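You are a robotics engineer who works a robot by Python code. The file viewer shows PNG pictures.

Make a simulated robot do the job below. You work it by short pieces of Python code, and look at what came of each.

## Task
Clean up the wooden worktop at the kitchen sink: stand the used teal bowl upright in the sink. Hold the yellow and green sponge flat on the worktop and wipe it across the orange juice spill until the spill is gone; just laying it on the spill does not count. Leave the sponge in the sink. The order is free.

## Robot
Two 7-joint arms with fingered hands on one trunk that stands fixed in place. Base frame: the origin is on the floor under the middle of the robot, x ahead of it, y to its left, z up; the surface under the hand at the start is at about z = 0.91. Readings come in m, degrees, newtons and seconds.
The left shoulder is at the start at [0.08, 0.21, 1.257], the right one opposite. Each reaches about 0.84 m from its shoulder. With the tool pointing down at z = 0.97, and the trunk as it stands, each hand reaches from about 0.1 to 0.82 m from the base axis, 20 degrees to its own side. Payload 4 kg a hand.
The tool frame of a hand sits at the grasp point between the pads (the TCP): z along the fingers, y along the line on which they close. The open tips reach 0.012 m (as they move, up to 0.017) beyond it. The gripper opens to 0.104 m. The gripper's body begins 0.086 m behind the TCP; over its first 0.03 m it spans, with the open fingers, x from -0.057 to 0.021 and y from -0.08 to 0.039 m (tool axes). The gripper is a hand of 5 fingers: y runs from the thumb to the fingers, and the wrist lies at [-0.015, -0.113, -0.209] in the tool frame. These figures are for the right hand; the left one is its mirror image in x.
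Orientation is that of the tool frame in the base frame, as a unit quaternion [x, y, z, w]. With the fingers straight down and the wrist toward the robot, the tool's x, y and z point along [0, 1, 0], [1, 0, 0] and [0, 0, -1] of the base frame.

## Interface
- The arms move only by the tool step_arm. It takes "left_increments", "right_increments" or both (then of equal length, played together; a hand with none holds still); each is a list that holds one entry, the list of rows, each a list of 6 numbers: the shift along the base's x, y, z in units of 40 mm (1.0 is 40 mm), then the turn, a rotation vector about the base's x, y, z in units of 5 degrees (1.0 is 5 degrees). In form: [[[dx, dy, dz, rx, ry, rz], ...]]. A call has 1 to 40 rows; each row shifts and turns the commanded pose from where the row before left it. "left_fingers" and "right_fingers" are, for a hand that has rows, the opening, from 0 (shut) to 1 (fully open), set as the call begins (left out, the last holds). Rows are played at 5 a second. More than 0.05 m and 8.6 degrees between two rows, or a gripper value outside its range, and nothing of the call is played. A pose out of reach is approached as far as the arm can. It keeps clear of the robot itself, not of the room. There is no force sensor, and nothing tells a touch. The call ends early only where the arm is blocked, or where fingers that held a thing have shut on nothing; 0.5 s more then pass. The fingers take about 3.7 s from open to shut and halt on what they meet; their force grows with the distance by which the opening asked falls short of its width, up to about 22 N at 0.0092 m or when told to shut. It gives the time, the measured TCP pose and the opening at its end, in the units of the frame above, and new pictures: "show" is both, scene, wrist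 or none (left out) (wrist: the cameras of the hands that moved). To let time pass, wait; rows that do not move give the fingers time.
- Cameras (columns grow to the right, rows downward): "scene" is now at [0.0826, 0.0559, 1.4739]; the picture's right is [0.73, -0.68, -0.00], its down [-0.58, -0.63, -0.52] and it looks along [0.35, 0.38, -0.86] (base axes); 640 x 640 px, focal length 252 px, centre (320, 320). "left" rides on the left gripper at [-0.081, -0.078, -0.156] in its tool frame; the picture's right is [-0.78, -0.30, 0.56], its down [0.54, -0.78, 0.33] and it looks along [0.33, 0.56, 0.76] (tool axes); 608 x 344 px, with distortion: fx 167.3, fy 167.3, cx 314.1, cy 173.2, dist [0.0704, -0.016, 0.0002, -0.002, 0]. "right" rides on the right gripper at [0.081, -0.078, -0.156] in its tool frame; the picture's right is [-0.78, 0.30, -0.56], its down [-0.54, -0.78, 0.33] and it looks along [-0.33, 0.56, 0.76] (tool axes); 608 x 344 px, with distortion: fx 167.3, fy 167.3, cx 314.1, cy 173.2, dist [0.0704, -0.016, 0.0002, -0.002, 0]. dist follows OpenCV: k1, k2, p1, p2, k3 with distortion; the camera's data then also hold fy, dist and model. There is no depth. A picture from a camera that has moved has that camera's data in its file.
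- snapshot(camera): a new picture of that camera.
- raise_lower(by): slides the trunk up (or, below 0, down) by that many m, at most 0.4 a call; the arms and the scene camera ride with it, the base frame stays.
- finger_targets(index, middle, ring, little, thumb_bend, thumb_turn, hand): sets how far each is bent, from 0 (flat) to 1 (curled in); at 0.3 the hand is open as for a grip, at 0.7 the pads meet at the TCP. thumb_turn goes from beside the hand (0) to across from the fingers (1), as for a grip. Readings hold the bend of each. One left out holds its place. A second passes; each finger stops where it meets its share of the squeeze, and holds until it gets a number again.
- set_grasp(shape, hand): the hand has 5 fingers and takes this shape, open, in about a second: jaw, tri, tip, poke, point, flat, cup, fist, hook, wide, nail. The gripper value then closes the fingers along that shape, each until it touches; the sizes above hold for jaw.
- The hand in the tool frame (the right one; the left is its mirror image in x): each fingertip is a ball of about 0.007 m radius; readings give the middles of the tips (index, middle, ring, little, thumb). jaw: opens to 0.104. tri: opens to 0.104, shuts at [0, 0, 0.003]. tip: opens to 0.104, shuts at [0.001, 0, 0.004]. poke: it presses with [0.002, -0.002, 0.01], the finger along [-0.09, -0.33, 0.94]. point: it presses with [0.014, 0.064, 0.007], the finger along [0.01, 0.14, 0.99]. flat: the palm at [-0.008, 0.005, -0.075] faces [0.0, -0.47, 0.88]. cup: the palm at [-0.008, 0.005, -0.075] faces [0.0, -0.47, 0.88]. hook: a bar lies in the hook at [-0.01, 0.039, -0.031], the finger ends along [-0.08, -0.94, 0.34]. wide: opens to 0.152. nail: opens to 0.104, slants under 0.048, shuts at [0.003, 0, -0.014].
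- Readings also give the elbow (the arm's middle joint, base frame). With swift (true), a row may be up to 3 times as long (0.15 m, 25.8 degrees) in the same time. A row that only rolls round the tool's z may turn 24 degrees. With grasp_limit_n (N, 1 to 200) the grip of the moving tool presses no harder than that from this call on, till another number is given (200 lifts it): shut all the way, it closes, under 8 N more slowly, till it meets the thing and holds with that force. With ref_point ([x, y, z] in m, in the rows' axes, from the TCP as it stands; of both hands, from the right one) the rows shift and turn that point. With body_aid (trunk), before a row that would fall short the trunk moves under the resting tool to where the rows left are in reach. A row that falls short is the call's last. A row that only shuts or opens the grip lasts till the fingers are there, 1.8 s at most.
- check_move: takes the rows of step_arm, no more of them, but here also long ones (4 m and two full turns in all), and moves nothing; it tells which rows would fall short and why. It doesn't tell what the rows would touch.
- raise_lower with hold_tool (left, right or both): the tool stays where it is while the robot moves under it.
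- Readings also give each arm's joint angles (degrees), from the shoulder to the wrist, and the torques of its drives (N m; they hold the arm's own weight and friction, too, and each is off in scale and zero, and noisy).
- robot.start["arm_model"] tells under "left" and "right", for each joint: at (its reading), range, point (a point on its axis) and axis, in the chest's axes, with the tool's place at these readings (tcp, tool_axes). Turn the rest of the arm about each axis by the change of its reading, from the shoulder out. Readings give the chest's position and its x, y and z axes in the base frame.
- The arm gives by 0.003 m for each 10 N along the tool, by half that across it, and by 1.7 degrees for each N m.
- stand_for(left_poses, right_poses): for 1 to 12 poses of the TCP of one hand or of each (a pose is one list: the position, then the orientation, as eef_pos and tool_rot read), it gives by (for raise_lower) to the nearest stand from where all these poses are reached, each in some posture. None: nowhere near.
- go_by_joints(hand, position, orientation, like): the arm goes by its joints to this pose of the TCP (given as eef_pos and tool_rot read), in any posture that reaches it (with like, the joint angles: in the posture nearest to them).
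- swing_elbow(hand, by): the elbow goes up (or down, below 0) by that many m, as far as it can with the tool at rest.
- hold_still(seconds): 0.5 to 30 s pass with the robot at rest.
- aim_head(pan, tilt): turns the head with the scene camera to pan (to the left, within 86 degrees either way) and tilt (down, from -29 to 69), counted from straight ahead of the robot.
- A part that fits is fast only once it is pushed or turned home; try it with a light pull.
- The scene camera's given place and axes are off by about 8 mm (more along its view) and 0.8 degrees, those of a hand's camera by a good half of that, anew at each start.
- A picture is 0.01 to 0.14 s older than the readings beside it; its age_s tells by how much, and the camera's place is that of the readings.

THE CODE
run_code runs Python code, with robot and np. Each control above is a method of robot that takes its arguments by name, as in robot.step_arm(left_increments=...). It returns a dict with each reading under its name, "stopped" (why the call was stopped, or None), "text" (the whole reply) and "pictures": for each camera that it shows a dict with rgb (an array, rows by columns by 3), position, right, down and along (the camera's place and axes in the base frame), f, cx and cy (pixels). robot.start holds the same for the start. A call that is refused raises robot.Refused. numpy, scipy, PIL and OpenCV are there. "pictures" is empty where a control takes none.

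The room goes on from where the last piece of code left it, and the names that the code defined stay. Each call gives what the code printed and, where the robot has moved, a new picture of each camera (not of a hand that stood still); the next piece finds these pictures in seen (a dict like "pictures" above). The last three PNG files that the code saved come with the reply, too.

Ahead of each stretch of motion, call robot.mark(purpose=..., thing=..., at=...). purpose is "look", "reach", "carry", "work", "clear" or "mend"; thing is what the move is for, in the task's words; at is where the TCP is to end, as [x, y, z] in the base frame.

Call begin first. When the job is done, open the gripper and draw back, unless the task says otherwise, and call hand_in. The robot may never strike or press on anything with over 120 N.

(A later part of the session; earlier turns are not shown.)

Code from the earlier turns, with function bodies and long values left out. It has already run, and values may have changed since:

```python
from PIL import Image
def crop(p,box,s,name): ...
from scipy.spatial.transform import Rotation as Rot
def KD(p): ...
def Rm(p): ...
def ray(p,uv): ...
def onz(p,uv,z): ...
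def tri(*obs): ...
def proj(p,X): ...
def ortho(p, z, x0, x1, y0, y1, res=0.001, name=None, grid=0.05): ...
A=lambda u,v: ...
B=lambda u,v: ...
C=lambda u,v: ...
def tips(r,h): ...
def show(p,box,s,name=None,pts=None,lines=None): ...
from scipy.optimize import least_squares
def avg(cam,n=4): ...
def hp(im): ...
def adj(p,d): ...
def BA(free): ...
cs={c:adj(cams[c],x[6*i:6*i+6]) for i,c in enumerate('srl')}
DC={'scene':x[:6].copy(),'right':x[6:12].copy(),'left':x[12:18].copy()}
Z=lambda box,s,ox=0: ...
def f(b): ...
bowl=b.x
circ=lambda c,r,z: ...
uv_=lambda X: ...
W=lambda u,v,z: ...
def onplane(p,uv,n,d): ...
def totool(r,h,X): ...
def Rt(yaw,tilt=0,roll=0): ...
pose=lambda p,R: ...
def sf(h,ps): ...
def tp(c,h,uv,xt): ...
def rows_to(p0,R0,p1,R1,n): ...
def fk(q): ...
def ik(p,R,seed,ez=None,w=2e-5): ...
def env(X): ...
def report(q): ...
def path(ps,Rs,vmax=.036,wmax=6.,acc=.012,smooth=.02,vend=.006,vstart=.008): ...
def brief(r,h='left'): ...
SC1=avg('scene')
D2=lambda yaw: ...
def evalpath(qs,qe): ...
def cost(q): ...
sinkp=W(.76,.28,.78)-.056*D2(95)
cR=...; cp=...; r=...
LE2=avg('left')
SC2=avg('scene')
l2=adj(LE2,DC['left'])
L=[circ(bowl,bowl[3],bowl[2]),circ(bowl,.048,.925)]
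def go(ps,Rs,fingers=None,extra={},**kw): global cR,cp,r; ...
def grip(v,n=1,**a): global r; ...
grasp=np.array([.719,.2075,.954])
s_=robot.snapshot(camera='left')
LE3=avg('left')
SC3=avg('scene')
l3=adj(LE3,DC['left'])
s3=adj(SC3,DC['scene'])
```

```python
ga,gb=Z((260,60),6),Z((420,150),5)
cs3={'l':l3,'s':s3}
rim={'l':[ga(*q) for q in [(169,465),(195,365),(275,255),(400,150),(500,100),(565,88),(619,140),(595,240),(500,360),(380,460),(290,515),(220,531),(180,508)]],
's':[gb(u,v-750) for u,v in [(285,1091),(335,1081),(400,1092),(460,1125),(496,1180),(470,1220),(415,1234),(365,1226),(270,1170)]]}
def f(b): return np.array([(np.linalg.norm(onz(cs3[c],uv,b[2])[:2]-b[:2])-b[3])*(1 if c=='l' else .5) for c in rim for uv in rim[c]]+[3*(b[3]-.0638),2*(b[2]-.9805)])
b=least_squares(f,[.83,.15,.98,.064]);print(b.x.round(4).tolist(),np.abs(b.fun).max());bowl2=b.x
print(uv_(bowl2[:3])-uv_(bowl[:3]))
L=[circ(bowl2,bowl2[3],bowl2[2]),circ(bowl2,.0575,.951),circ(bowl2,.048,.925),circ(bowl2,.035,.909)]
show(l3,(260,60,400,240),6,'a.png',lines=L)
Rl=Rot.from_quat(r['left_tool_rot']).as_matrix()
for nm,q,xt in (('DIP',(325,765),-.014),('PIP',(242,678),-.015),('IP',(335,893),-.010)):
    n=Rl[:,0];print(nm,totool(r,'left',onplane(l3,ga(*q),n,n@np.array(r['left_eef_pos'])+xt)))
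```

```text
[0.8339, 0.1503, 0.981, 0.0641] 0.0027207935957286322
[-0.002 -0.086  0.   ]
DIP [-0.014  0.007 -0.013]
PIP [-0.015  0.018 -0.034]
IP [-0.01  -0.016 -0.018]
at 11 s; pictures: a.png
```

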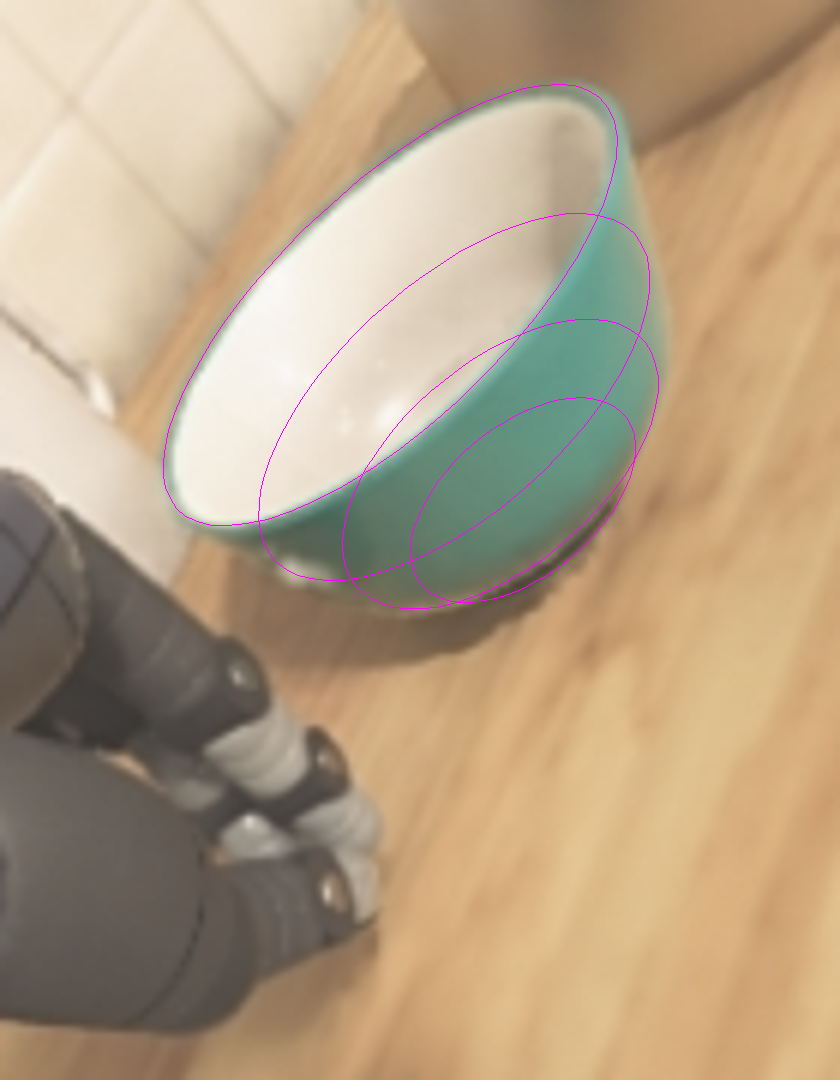

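```python
grasp=np.array([.780,.141,.954])
robot.mark(purpose='mend',thing='teal bowl',at=grasp.tolist())
go([[.722,.200,1.012],[.762,.148,1.022],[.771,.141,.998]],[Rt(0,15)]*3,fingers=.5,vmax=.025,acc=.008,smooth=.01)
def view(box,s,name,lines=None,pts=None,cam='left',n=2):
    p=adj(avg(cam,n),DC[cam]);show(p,box,s,name,pts=pts,lines=lines);return p
l4=view((240,90,440,290),5,'a.png',L,tips(r,'left'))
```

```text
8 rows; cmd [0.771, 0.141, 0.998]
t 13.0 stopped None
  eef_pos [0.77, 0.1416, 0.9956]
  tool_rot [0.702, 0.699, 0.096, 0.093]
  finger_gap 0.0518
  bend [0.5, 0.5, 0.5, 0.5, 0.5, 1.0]
  fingertips [[-0.0057, 0.0331, 0.0039], [0.0112, 0.0329, 0.0042], [0.0277, 0.0338, 0.0], [0.0427, 0.0356, -0.0125], [0.0004, -0.0332, 0.0031]]
  joint angles [-21.3, 61.2, 39.9, 48.2, -26.6, -48.5, -10.6]
  joint torques [-0.02, 16.13, -2.24, 5.53, 0.15, 1.17, 0.02]
  elbow [0.3139, 0.1063, 1.1003]
  chest [0.0052, -0.0007, 1.2579]
at 13 s; pictures: scene, left, a.png
```

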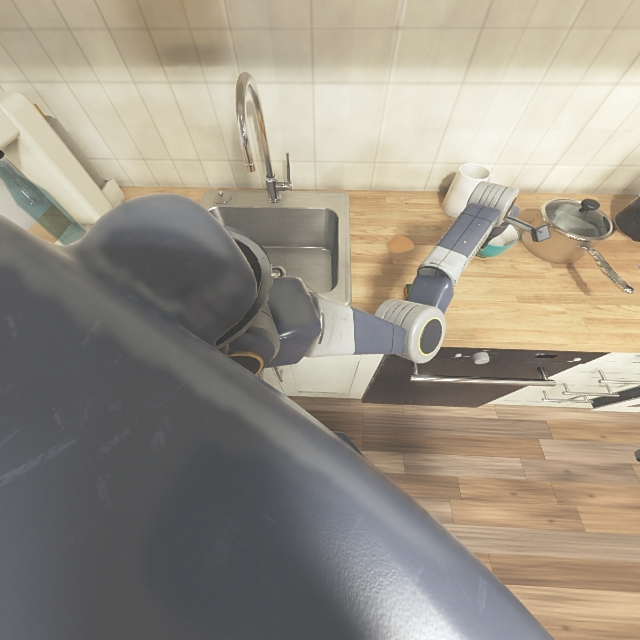

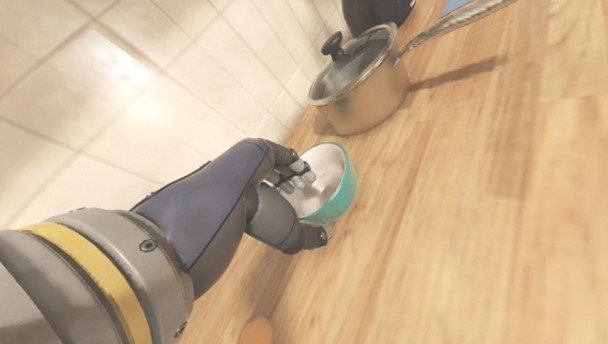

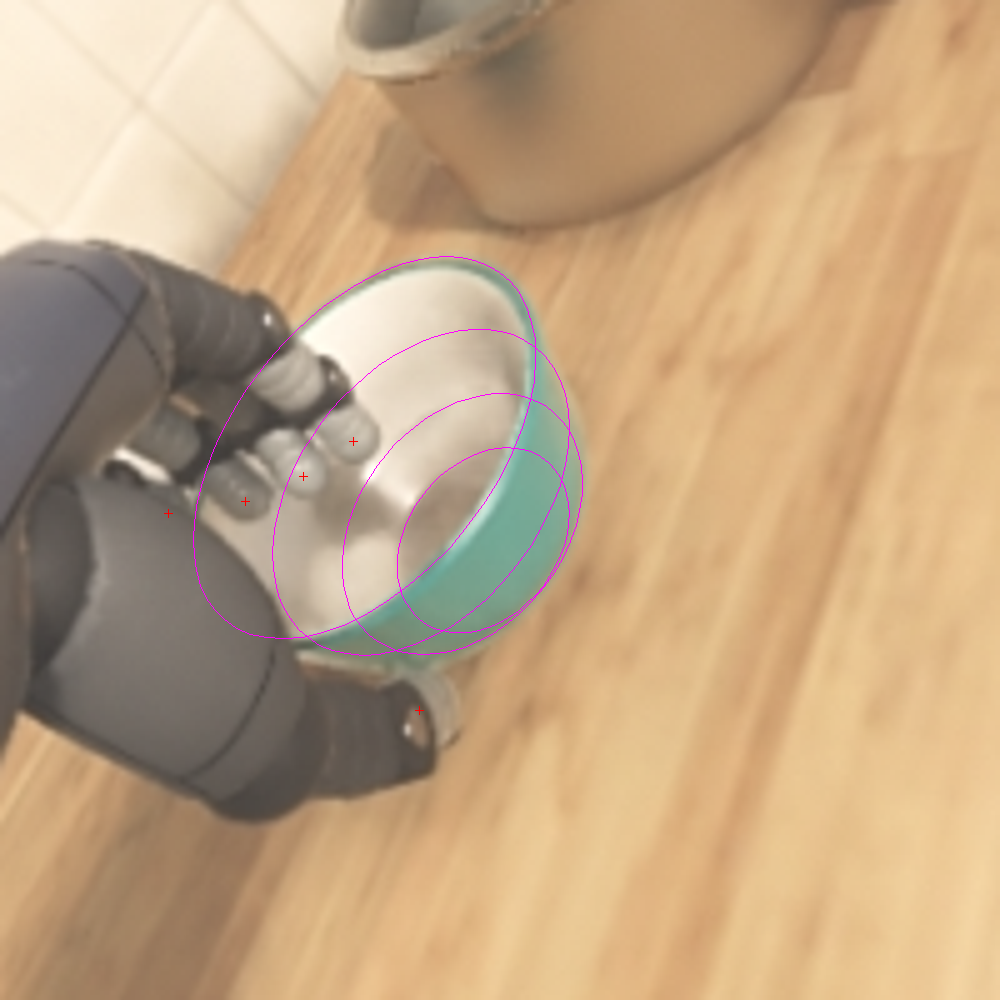

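```python
def tealfrac(p,b):
    X=np.array([[b[0]+.0625*np.cos(t),b[1]+.0625*np.sin(t),.968] for t in np.radians(np.linspace(195,260,14))]+[[b[0]+.05*np.cos(t),b[1]+.05*np.sin(t),.981] for t in np.radians(np.linspace(200,330,14))])
    uv=proj(p,X).round().astype(int);c=np.asarray(p['rgb'],float)[uv[:,1],uv[:,0]]
    te=(c[:,1]-c[:,0]>12);return te[:14].mean(),te[14:].mean()
print(tealfrac(l4,bowl2))
grasp=np.array([.7785,.140,.956])
robot.mark(purpose='mend',thing='teal bowl',at=grasp.tolist())
go([[.775,.1405,.975]],[Rt(0,15)],vmax=.012,acc=.008)
l5=view((240,90,440,290),4,'a.png',L[:1],tips(r,'left'),n=1);a,b=tealfrac(l5,bowl2);print(a,b)
if a>.8 and b<.1:
    go([grasp],[Rt(0,15)],fingers=.36,vmax=.010,acc=.008)
    l6=view((240,90,440,290),4,'b.png',L[:1],tips(r,'left'));print(tealfrac(l6,bowl2))
```

```text
(np.float64(0.7857142857142857), np.float64(0.0))
3 rows; cmd [0.775, 0.1405, 0.975]
t 14.5 stopped None
  eef_pos [0.7727, 0.1402, 0.9759]
  tool_rot [0.702, 0.699, 0.096, 0.093]
  finger_gap 0.0518
  bend [0.5, 0.5, 0.5, 0.5, 0.5, 1.0]
  fingertips [[-0.0057, 0.0331, 0.0039], [0.0112, 0.0329, 0.0042], [0.0277, 0.0338, 0.0], [0.0427, 0.0356, -0.0125], [0.0004, -0.0332, 0.0031]]
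  joint angles [-20.3, 60.5, 39.7, 44.7, -26.5, -44.9, -9.7]
  joint torques [0.17, 16.71, -1.98, 5.53, 0.08, 1.07, -0.02]
  elbow [0.3138, 0.1108, 1.097]
  chest [0.0052, -0.0006, 1.2579]
0.7857142857142857 0.0
at 15 s; pictures: scene, left, a.png
```

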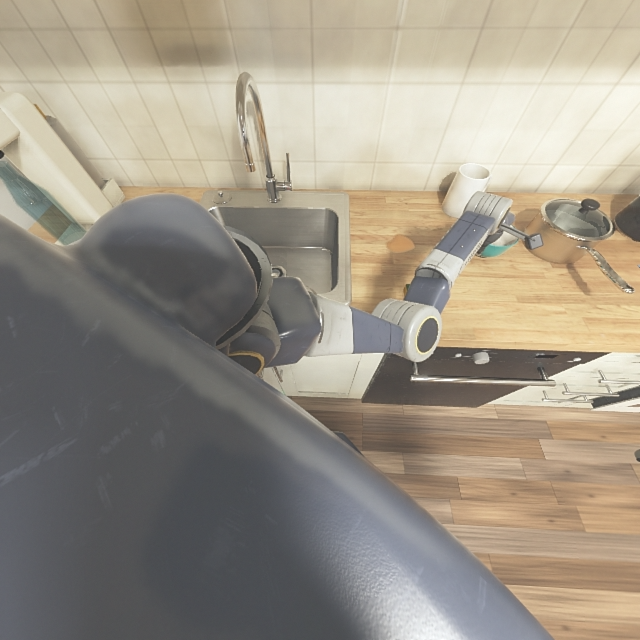

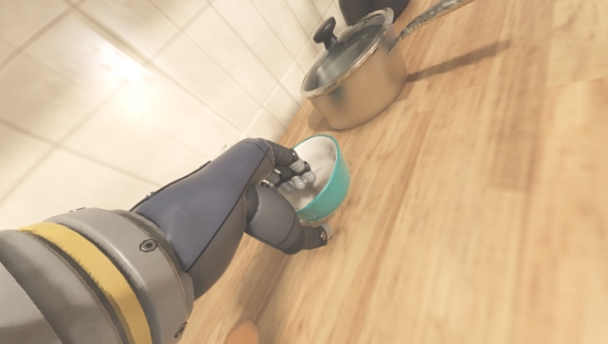

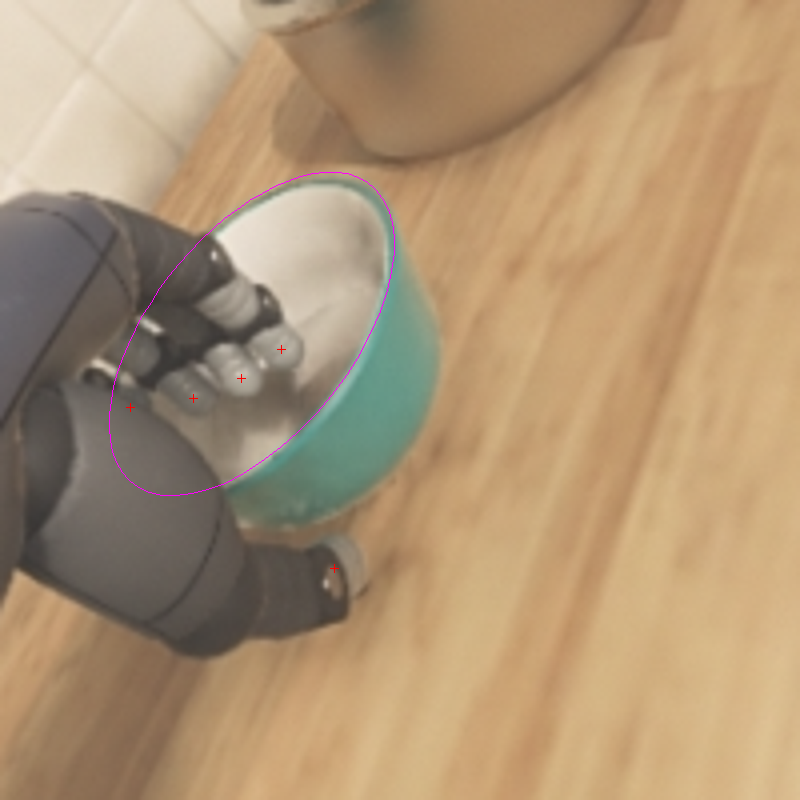

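```python
grasp=np.array([.7785,.140,.954])
go([grasp],[Rt(0,15)],fingers=.34,vmax=.010,acc=.008)
l6=view((240,90,440,290),4,'b.png',L[:1],tips(r,'left'));print(tealfrac(l6,bowl2))
```

```text
3 rows; cmd [0.7785, 0.14, 0.954]
t 15.6 stopped None
  eef_pos [0.7784, 0.1409, 0.9548]
  tool_rot [0.702, 0.699, 0.096, 0.093]
  finger_gap 0.0359
  bend [0.58, 0.57, 0.56, 0.56, 0.56, 1.0]
  fingertips [[-0.0066, 0.0228, 0.0028], [0.0114, 0.0236, 0.0042], [0.028, 0.0248, -0.0005], [0.0429, 0.027, -0.0116], [0.0002, -0.0243, 0.0025]]
  joint angles [-19.0, 59.9, 39.5, 40.7, -26.7, -41.1, -8.8]
  joint torques [0.5, 17.23, -2.21, 5.48, 0.15, 1.22, -0.02]
  elbow [0.3121, 0.1162, 1.0957]
  chest [0.0053, -0.0006, 1.2579]
(np.float64(0.8571428571428571), np.float64(0.0))
at 16 s; pictures: scene, left, b.png
```

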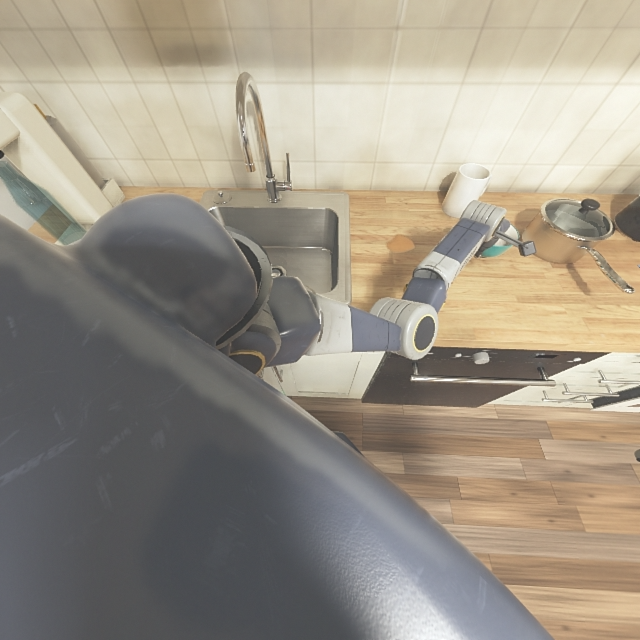

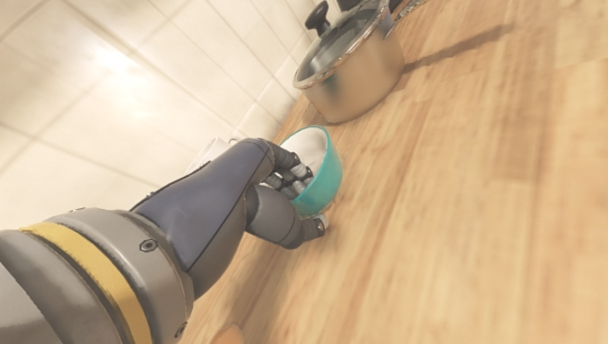

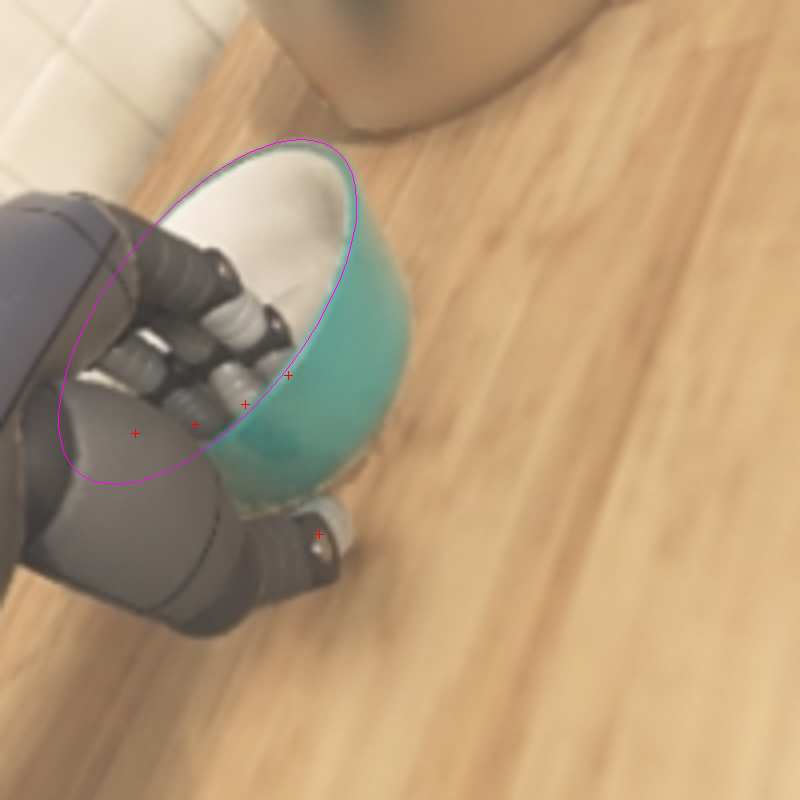

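```python
grip(0,1,grasp_limit_n=7)
l7=view((240,90,440,290),4,'b.png',L[:1],tips(r,'left'));print(tealfrac(l7,bowl2))
```

```text
t 17.7 stopped None
  eef_pos [0.7786, 0.1406, 0.9551]
  tool_rot [0.703, 0.699, 0.096, 0.093]
  finger_gap 0.0013
  bend [0.7, 0.71, 0.7, 0.68, 0.67, 1.0]
  fingertips [[-0.0064, 0.0066, 0.0043], [0.0107, 0.0037, 0.0049], [0.0265, 0.005, 0.0012], [0.0434, 0.0126, -0.0119], [0.0, -0.0122, 0.0025]]
  joint angles [-19.0, 60.0, 39.5, 40.7, -26.6, -41.1, -8.9]
  joint torques [0.38, 16.02, -1.84, 5.74, 0.03, 0.92, -0.01]
  elbow [0.3121, 0.1162, 1.0957]
  chest [0.0053, -0.0007, 1.2579]
(np.float64(0.7857142857142857), np.float64(0.0))
at 18 s; pictures: scene, left, b.png
```

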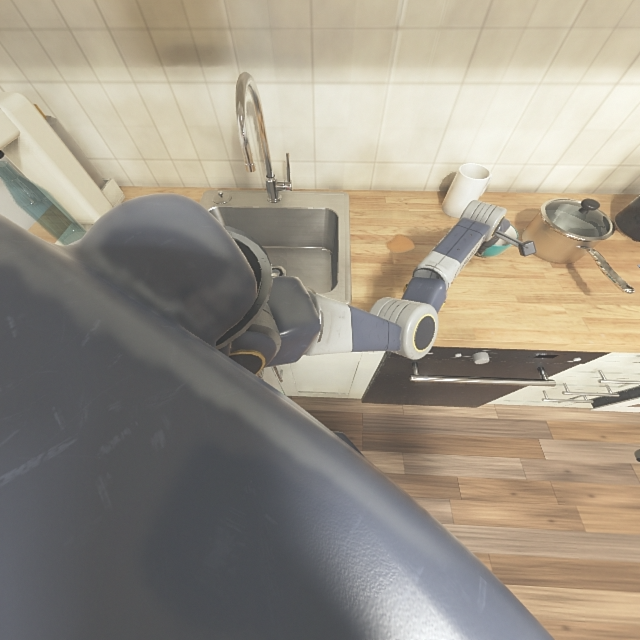

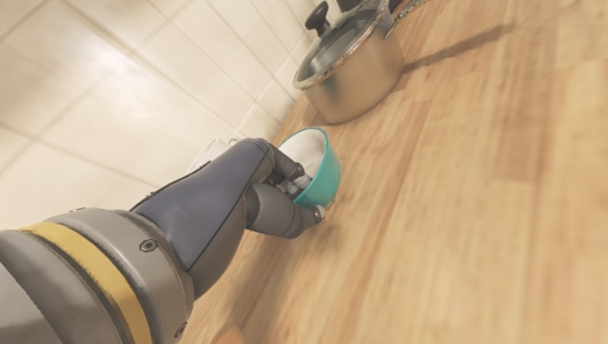

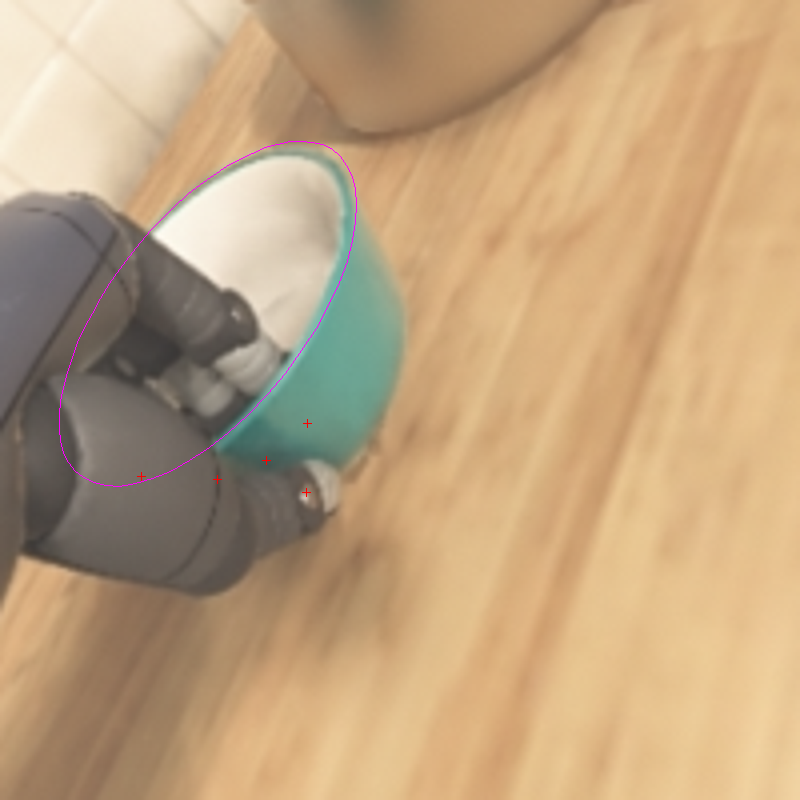

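```python
grip(0,1,grasp_limit_n=15)
l8=view((240,90,440,290),4,'b.png',L[:1],tips(r,'left'));print(tealfrac(l8,bowl2))
```

```text
t 18.4 stopped None
  eef_pos [0.7784, 0.1405, 0.9549]
  tool_rot [0.703, 0.699, 0.096, 0.093]
  finger_gap 0.0007
  bend [0.7, 0.71, 0.71, 0.69, 0.67, 1.0]
  fingertips [[-0.0064, 0.0066, 0.0043], [0.0104, 0.0026, 0.004], [0.0281, 0.0036, 0.0002], [0.0434, 0.0095, -0.0124], [-0.0005, -0.0115, 0.0027]]
  joint angles [-19.0, 60.0, 39.5, 40.7, -26.6, -41.1, -9.0]
  joint torques [0.56, 16.21, -2.06, 5.86, 0.01, 1.2, 0.04]
  elbow [0.3121, 0.1162, 1.0957]
  chest [0.0053, -0.0007, 1.2579]
(np.float64(0.7142857142857143), np.float64(0.0))
at 18 s; pictures: scene, b.png
```

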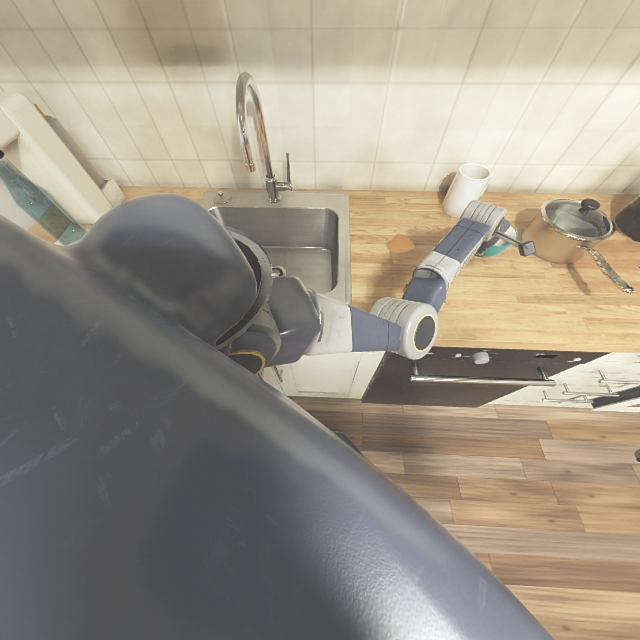

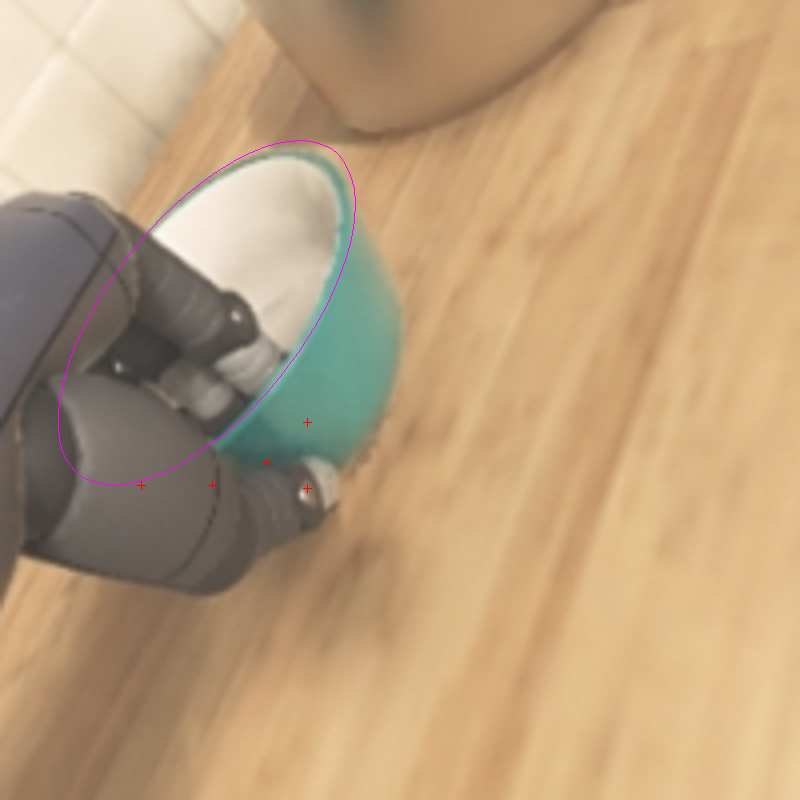

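```python
r8=r
robot.mark(purpose='carry',thing='teal bowl',at=sinkp.round(3).tolist())
go([[.774,.143,.994]],[Rt(0,15)],extra={'grasp_limit_n':20},vmax=.012,acc=.004,vstart=.004)
l9=view((240,90,440,290),4,'b.png',[L[0]+np.array(r['left_eef_pos'])-r8['left_eef_pos']],tips(r,'left'))
```

```text
5 rows; cmd [0.774, 0.143, 0.994]
t 19.8 stopped None
  eef_pos [0.7739, 0.1415, 0.9935]
  tool_rot [0.703, 0.699, 0.094, 0.092]
  finger_gap 0.0014
  bend [0.7, 0.71, 0.71, 0.7, 0.68, 1.0]
  fingertips [[-0.0025, 0.0064, 0.0041], [0.0104, 0.0026, 0.004], [0.027, 0.0027, 0.0001], [0.0424, 0.0088, -0.0121], [-0.0017, -0.0089, 0.0021]]
  joint angles [-20.2, 61.5, 38.8, 46.6, -26.1, -48.0, -10.0]
  joint torques [0.06, 17.77, -2.57, 6.62, 0.24, 1.63, -0.02]
  elbow [0.3165, 0.1093, 1.0993]
  chest [0.0057, -0.0005, 1.2578]
at 20 s; pictures: scene, left, b.png
```

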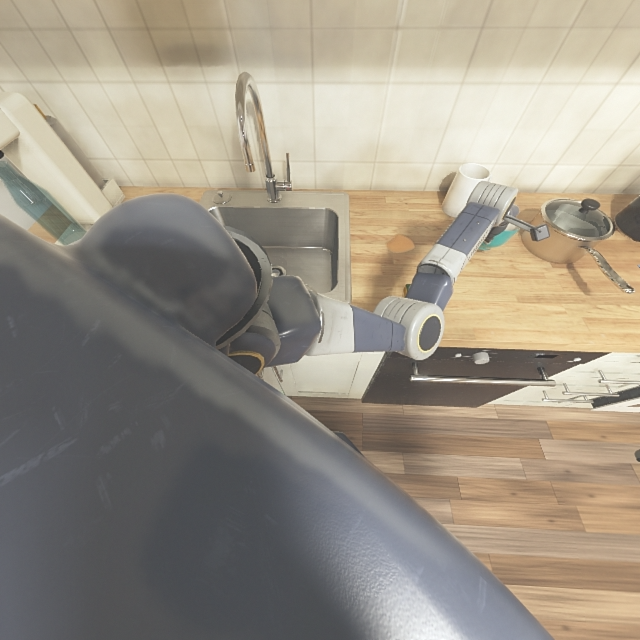

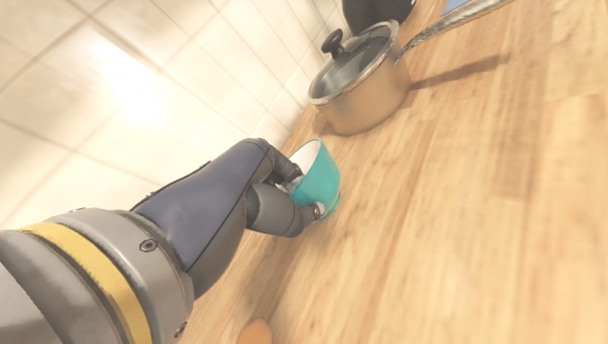

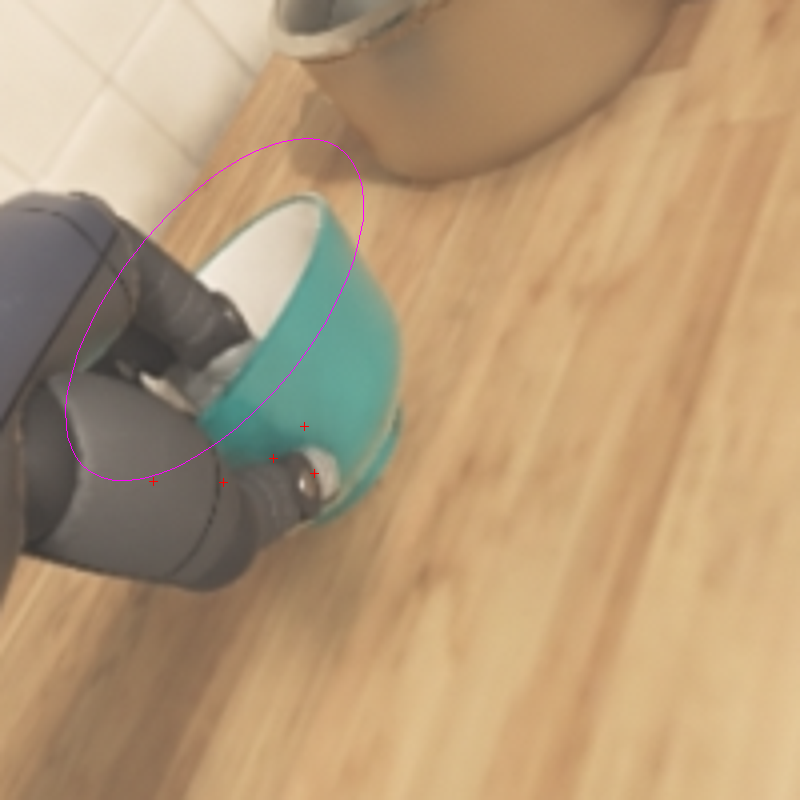

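```python
PROF=np.array([(0,.035),(.006,.037),(.012,.046),(.02,.0525),(.03,.057),(.042,.0595),(.06,.063),(.071,.0655)])
TT=np.linspace(0,2*np.pi,120)
def ring(h,rad,c,R): return c+R.apply(np.c_[rad*np.cos(TT),rad*np.sin(TT),np.full(len(TT),h)])
def bowlpts(c,R): return np.concatenate([ring(h,rad,c,R) for h,rad in PROF])
def segd(poly,q):
    a,b=poly[:-1],poly[1:];d=b-a;t=np.clip(((q-a)*d).sum(1)/((d*d).sum(1)+1e-12),0,1)
    return np.linalg.norm(a+t[:,None]*d-q,axis=1).min()
from scipy.spatial import ConvexHull
def fitbowl(obs,x0,thumb=None):
    def f(x):
        c,R=x[:3],Rot.from_rotvec([x[3],x[4],0]);out=[]
        for p,rimp,sil in obs:
            rr=proj(p,ring(.0715,.064,c,R));out+=[segd(rr,np.array(q)) for q in rimp]
            uv=proj(p,bowlpts(c,R));hv=ConvexHull(uv).vertices;H=uv[np.r_[hv,hv[0]]];out+=[segd(H,np.array(q)) for q in sil]
        if thumb is not None:
            t=R.inv().apply(thumb-c);out.append((np.hypot(t[0],t[1])-np.interp(t[2],*PROF.T)-.0075)/.001)
        return np.array(out)
    s=least_squares(f,x0,x_scale=[.01,.01,.01,.1,.1]);c,R=s.x[:3],Rot.from_rotvec([s.x[3],s.x[4],0])
    print('bottom',c.round(4).tolist(),'tilt xy',np.degrees(s.x[3:]),'rms',np.sqrt(np.mean(s.fun**2)),'lowest',bowlpts(c,R)[:,2].min());return c,R
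g=Z((240,90),4)
rimp=[g(*q) for q in [(200,272),(250,225),(290,200),(315,197),(322,215),(305,265),(270,325),(235,370),(200,405),(100,350)]]
sil=[g(*q) for q in [(341,225),(375,285),(398,335),(402,380),(401,425),(385,467),(350,506),(322,523)]]
c,Rb=fitbowl([(l9,rimp,sil)],[.815,.155,.935,0,.3],tips(r,'left')[4])
show(l9,(240,90,440,290),5,'a.png',lines=[ring(h,rad,c,Rb) for h,rad in PROF[[0,3,7]]])
print('tips in bowl',[(round(np.hypot(*t[:2]),4),round(t[2],4)) for t in Rb.inv().apply(tips(r,'left')-c)])
s9=adj(avg('scene',2),DC['scene']);show(s9,(450,200,540,270),8,'b.png',lines=[ring(h,rad,c,Rb) for h,rad in PROF[[0,3,7]]])
Rl=Rot.from_quat(r['left_tool_rot']);bt=Rl.inv().apply(c-r['left_eef_pos']);Rbt=Rl.inv()*Rb;print(bt,Rbt.apply([0,0,1]))
```

```text
bottom [0.8134, 0.1637, 0.9406] tilt xy [-2.995 14.877] rms 1.3062663527400342 lowest 0.9313977821885003
tips in bowl [(np.float64(0.0517), np.float64(0.0393)), (np.float64(0.0494), np.float64(0.0382)), (np.float64(0.0493), np.float64(0.0426)), (np.float64(0.0529), np.float64(0.0571)), (np.float64(0.0638), np.float64(0.0335))]
[0.022 0.024 0.061] [ 0.056  0.499 -0.865]
at 20 s; pictures: a.png, b.png
```

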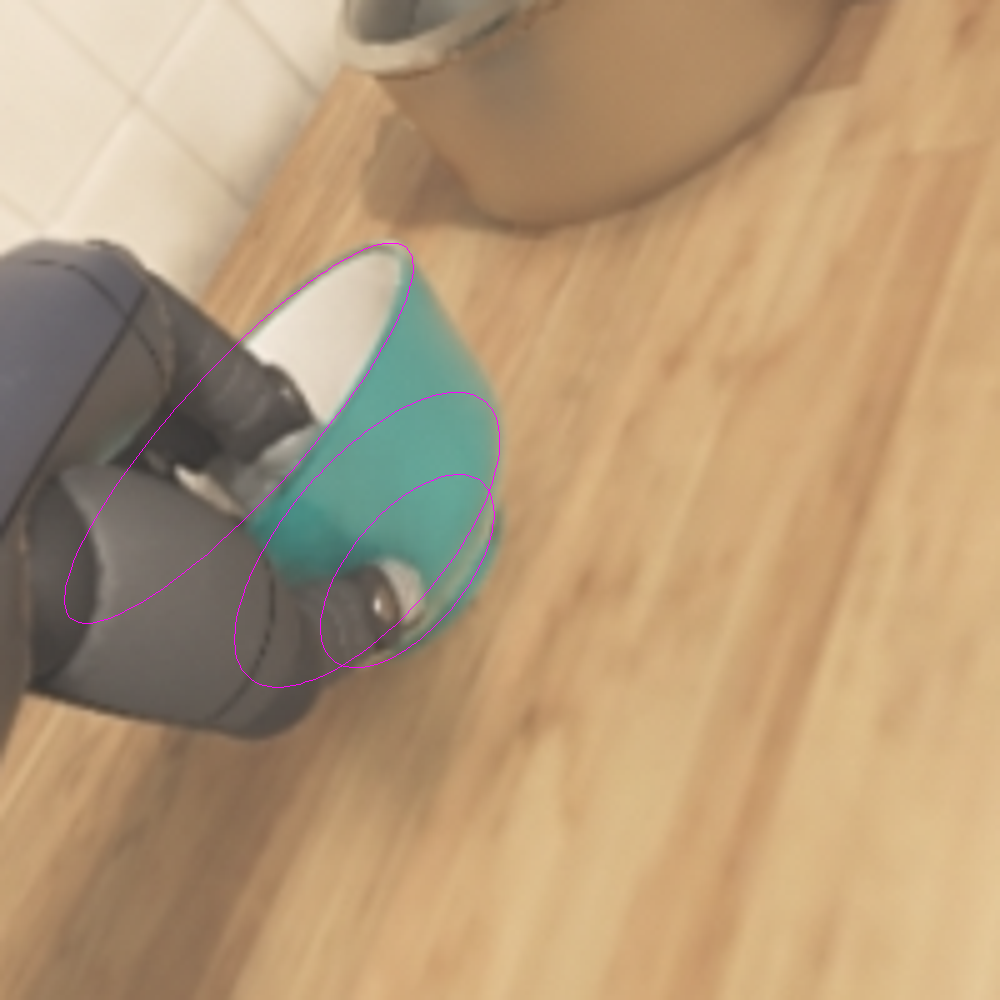

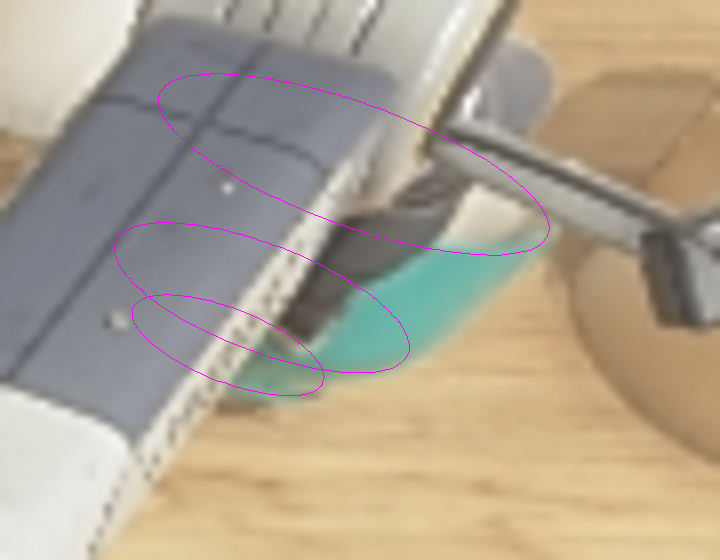

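```python
qn=np.array(r['left_joint angles'])
for (u,v,yaw,al) in ((.77,.28,90,22),(.77,.28,100,22),(.76,.28,100,26),(.77,.28,90,15),(.79,.07,45,15),(.79,.06,20,18),(.79,.06,5,22)):
    c=W(u,v,.735+.045);p=c-.056*D2(yaw)-.018*D2(yaw+90)
    for ez in (1.0,1.06,1.12):
        q,e=ik(p,Rt(yaw,al),qn+[45,-10,30,10,-20 if yaw>40 else 20,0,-10],ez);print((u,v,yaw,al),round(e,4),report(q))
```

```text
(0.77, 0.28, 90, 22) 0.0 q [ 16.  33.  64.  56. -82. -26.  61.] tcp [0.355 0.691 0.78 ] el [0.234 0.234 1.   ] wr [0.34  0.507 0.931] | forearm 0.041 hand 0.093 cam 0.131 tap 0.214
(0.77, 0.28, 90, 22) 0.0001 q [  12.   47.   96.   56. -118.  -11.   68.] tcp [0.355 0.691 0.78 ] el [0.301 0.236 1.055] wr [0.34  0.507 0.932] | forearm 0.060 hand 0.093 cam 0.131 tap 0.214
(0.77, 0.28, 90, 22) 0.0006 q [  14.   54.  108.   56. -164.   -7.  102.] tcp [0.355 0.691 0.78 ] el [0.324 0.249 1.085] wr [0.341 0.507 0.932] | forearm 0.071 hand 0.093 cam 0.131 tap 0.214
(0.77, 0.28, 100, 22) 0.0 q [ 25.  34.  44.  46. -86. -42.  80.] tcp [0.365 0.695 0.78 ] el [0.228 0.262 1.   ] wr [0.382 0.511 0.931] | forearm 0.047 hand 0.124 cam 0.123 tap 0.205
(0.77, 0.28, 100, 22) 0.0001 q [  16.   48.   88.   46. -129.  -27.   88.] tcp [0.365 0.695 0.78 ] el [0.3   0.25  1.056] wr [0.382 0.511 0.931] | forearm 0.073 hand 0.124 cam 0.123 tap 0.205
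(0.77, 0.28, 100, 22) 0.0003 q [  17.   56.  107.   46. -164.  -23.  105.] tcp [0.365 0.695 0.78 ] el [0.327 0.265 1.095] wr [0.382 0.511 0.932] | forearm 0.089 hand 0.124 cam 0.123 tap 0.205
(0.76, 0.28, 100, 26) 0.0 q [ 19.  33.  53.  48. -98. -40.  87.] tcp [0.358 0.687 0.78 ] el [0.23  0.244 0.999] wr [0.377 0.494 0.918] | forearm 0.035 hand 0.107 cam 0.116 tap 0.216
(0.76, 0.28, 100, 26) 0.0001 q [  12.   47.   93.   48. -144.  -27.  101.] tcp [0.358 0.687 0.78 ] el [0.3   0.237 1.054] wr [0.377 0.494 0.918] | forearm 0.058 hand 0.107 cam 0.116 tap 0.216
(0.76, 0.28, 100, 26) 0.0005 q [  13.   52.  103.   48. -164.  -24.  111.] tcp [0.358 0.687 0.78 ] el [0.318 0.245 1.077] wr [0.377 0.494 0.919] | forearm 0.067 hand 0.107 cam 0.116 tap 0.216
(0.77, 0.28, 90, 15) 0.0 q [ 21.  34.  57.  56. -64. -33.  45.] tcp [0.355 0.691 0.78 ] el [0.233 0.25  1.001] wr [0.34  0.527 0.953] | forearm 0.057 hand 0.112 cam 0.141 tap 0.206
(0.77, 0.28, 90, 15) 0.0 q [ 15.  49.  92.  56. -84. -18.  35.] tcp [0.355 0.691 0.78 ] el [0.303 0.248 1.059] wr [0.34  0.527 0.953] | forearm 0.081 hand 0.112 cam 0.141 tap 0.206
(0.77, 0.28, 90, 15) 0.0002 q [  18.   60.  112.   56. -115.   -6.   44.] tcp [0.355 0.691 0.78 ] el [0.337 0.273 1.114] wr [0.34  0.527 0.953] | forearm 0.099 hand 0.112 cam 0.141 tap 0.206
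(0.79, 0.07, 45, 15) 0.0 q [ -3.  32.  77.  68.  -0. -31. -40.] tcp [0.475 0.562 0.78 ] el [0.233 0.183 0.999] wr [0.348 0.457 0.953] | forearm 0.049 hand 0.072 cam 0.025 tap 0.220
(0.79, 0.07, 45, 15) 0.0 q [ -3.  48. 102.  68.   2. -32. -71.] tcp [0.475 0.562 0.78 ] el [0.304 0.179 1.059] wr [0.348 0.457 0.953] | forearm 0.062 hand 0.072 cam 0.025 tap 0.220
(0.79, 0.07, 45, 15) 0.0 q [  3.  61. 119.  68.   4. -32. -97.] tcp [0.475 0.562 0.78 ] el [0.347 0.206 1.118] wr [0.348 0.457 0.953] | forearm 0.070 hand 0.072 cam 0.025 tap 0.220
(0.79, 0.06, 20, 18) 0.0 q [ 17.  32.  70.  62.  25. -54. -82.] tcp [0.462 0.571 0.78 ] el [0.233 0.237 1.   ] wr [0.295 0.526 0.944] | forearm 0.046 hand 0.079 cam 0.076 tap 0.215
(0.79, 0.06, 20, 18) 0.0 q [  15.   48.   99.   62.    8.  -59. -100.] tcp [0.462 0.571 0.78 ] el [0.303 0.249 1.059] wr [0.295 0.526 0.944] | forearm 0.064 hand 0.079 cam 0.076 tap 0.215
(0.79, 0.06, 20, 18) 0.0 q [  20.   61.  118.   62.   -6.  -59. -116.] tcp [0.462 0.571 0.78 ] el [0.336 0.285 1.118] wr [0.295 0.526 0.944] | forearm 0.076 hand 0.079 cam 0.076 tap 0.215
(0.79, 0.06, 5, 22) 0.0 q [ 39.  34.  52.  48.  36. -66. -96.] tcp [0.455 0.584 0.78 ] el [0.212 0.297 1.001] wr [0.27  0.583 0.932] | forearm 0.044 hand 0.098 cam 0.074 tap 0.207
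(0.79, 0.06, 5, 22) 0.0 q [  32.   49.   92.   48.    6.  -72. -111.] tcp [0.455 0.584 0.78 ] el [0.282 0.311 1.059] wr [0.27  0.583 0.932] | forearm 0.070 hand 0.098 cam 0.074 tap 0.207
(0.79, 0.06, 5, 22) 0.0 q [  36.   61.  118.   48.  -17.  -70. -124.] tcp [0.455 0.584 0.78 ] el [0.306 0.35  1.118] wr [0.27  0.583 0.932] | forearm 0.088 hand 0.098 cam 0.074 tap 0.207
at 20 s; pictures: none, as the robot has not moved
```

```python
tcp_for=lambda u,v,z,yaw:W(u,v,z)-.056*D2(yaw)-.018*D2(yaw+90)
sinkp=tcp_for(.775,.06,.78,10)
over=tcp_for(.705,.045,1.005,12)
robot.mark(purpose='carry',thing='teal bowl',at=sinkp.round(3).tolist())
go([[.735,.185,1.018],over],[Rt(1,19),Rt(12,23)],vmax=.032,acc=.005,smooth=.015,vstart=.005,vend=.005)
def held():
    Rl=Rot.from_quat(r['left_tool_rot']);return np.array(r['left_eef_pos'])+Rl.apply(bt),Rl*Rbt
c,Rb=held()
l10=view((200,0,608,344),3,'a.png',[ring(h,rad,c,Rb) for h,rad in PROF[[0,7]]],n=4);r10=r
```

```text
21 rows; cmd [0.4091, 0.5067, 1.005]
t 25.2 stopped None
  eef_pos [0.4058, 0.5063, 1.0034]
  tool_rot [0.618, 0.76, 0.155, 0.124]
  finger_gap 0.0
  bend [0.7, 0.71, 0.71, 0.7, 0.67, 1.0]
  fingertips [[-0.0072, 0.0061, 0.0036], [0.0112, 0.0018, 0.0032], [0.0276, 0.003, 0.0006], [0.0411, 0.0101, -0.012], [-0.001, -0.0118, 0.0023]]
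  joint angles [13.5, 30.6, 63.1, 107.5, 26.7, -93.9, -59.4]
  joint torques [-0.25, 9.96, -2.26, 5.57, 1.31, 1.03, 0.02]
  elbow [0.2242, 0.229, 0.9942]
  chest [0.0033, 0.0004, 1.2579]
at 25 s; pictures: scene, left, a.png
```

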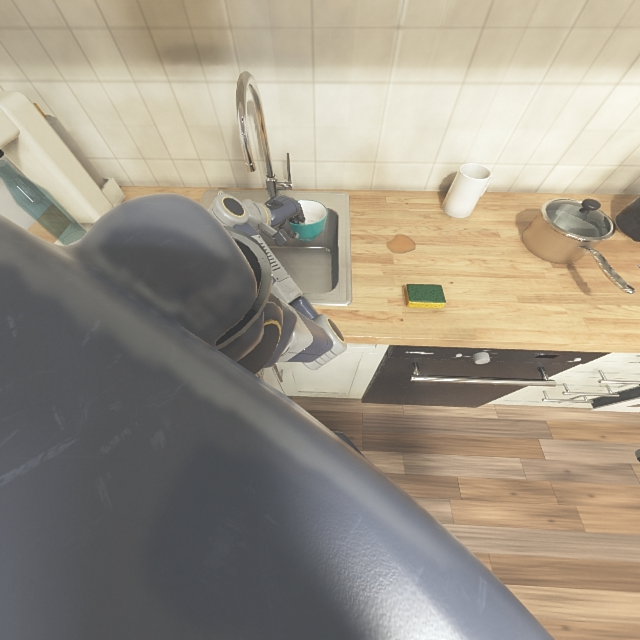

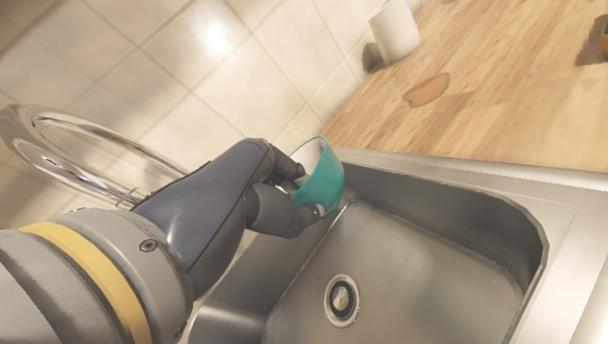

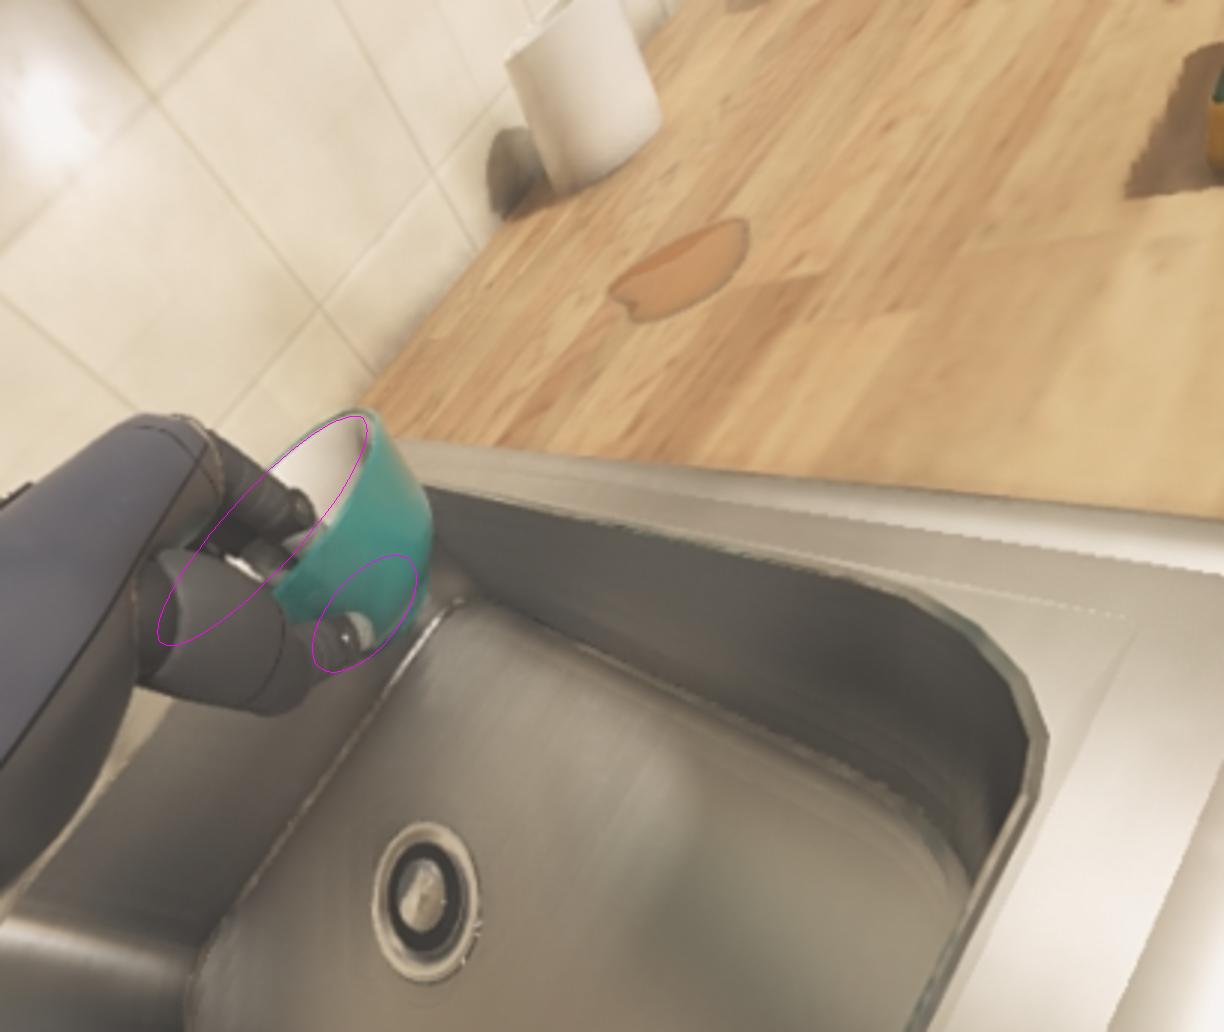

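```python
s10=adj(avg('scene',3),DC['scene'])
a=show(cs['l'],(294,208,326,240),18);b=show(adj(SC2,DC['scene']),(260,258,292,290),18);cc=show(l10,(310,268,374,332),9)
Image.fromarray(np.hstack([a,b,cc])).save('a.png')
Image.fromarray(np.hstack([show(l10,(245,120,365,240),7),show(s10,(280,185,350,255),12)])).save('b.png')
```

```text
at 25 s; pictures: a.png, b.png
```

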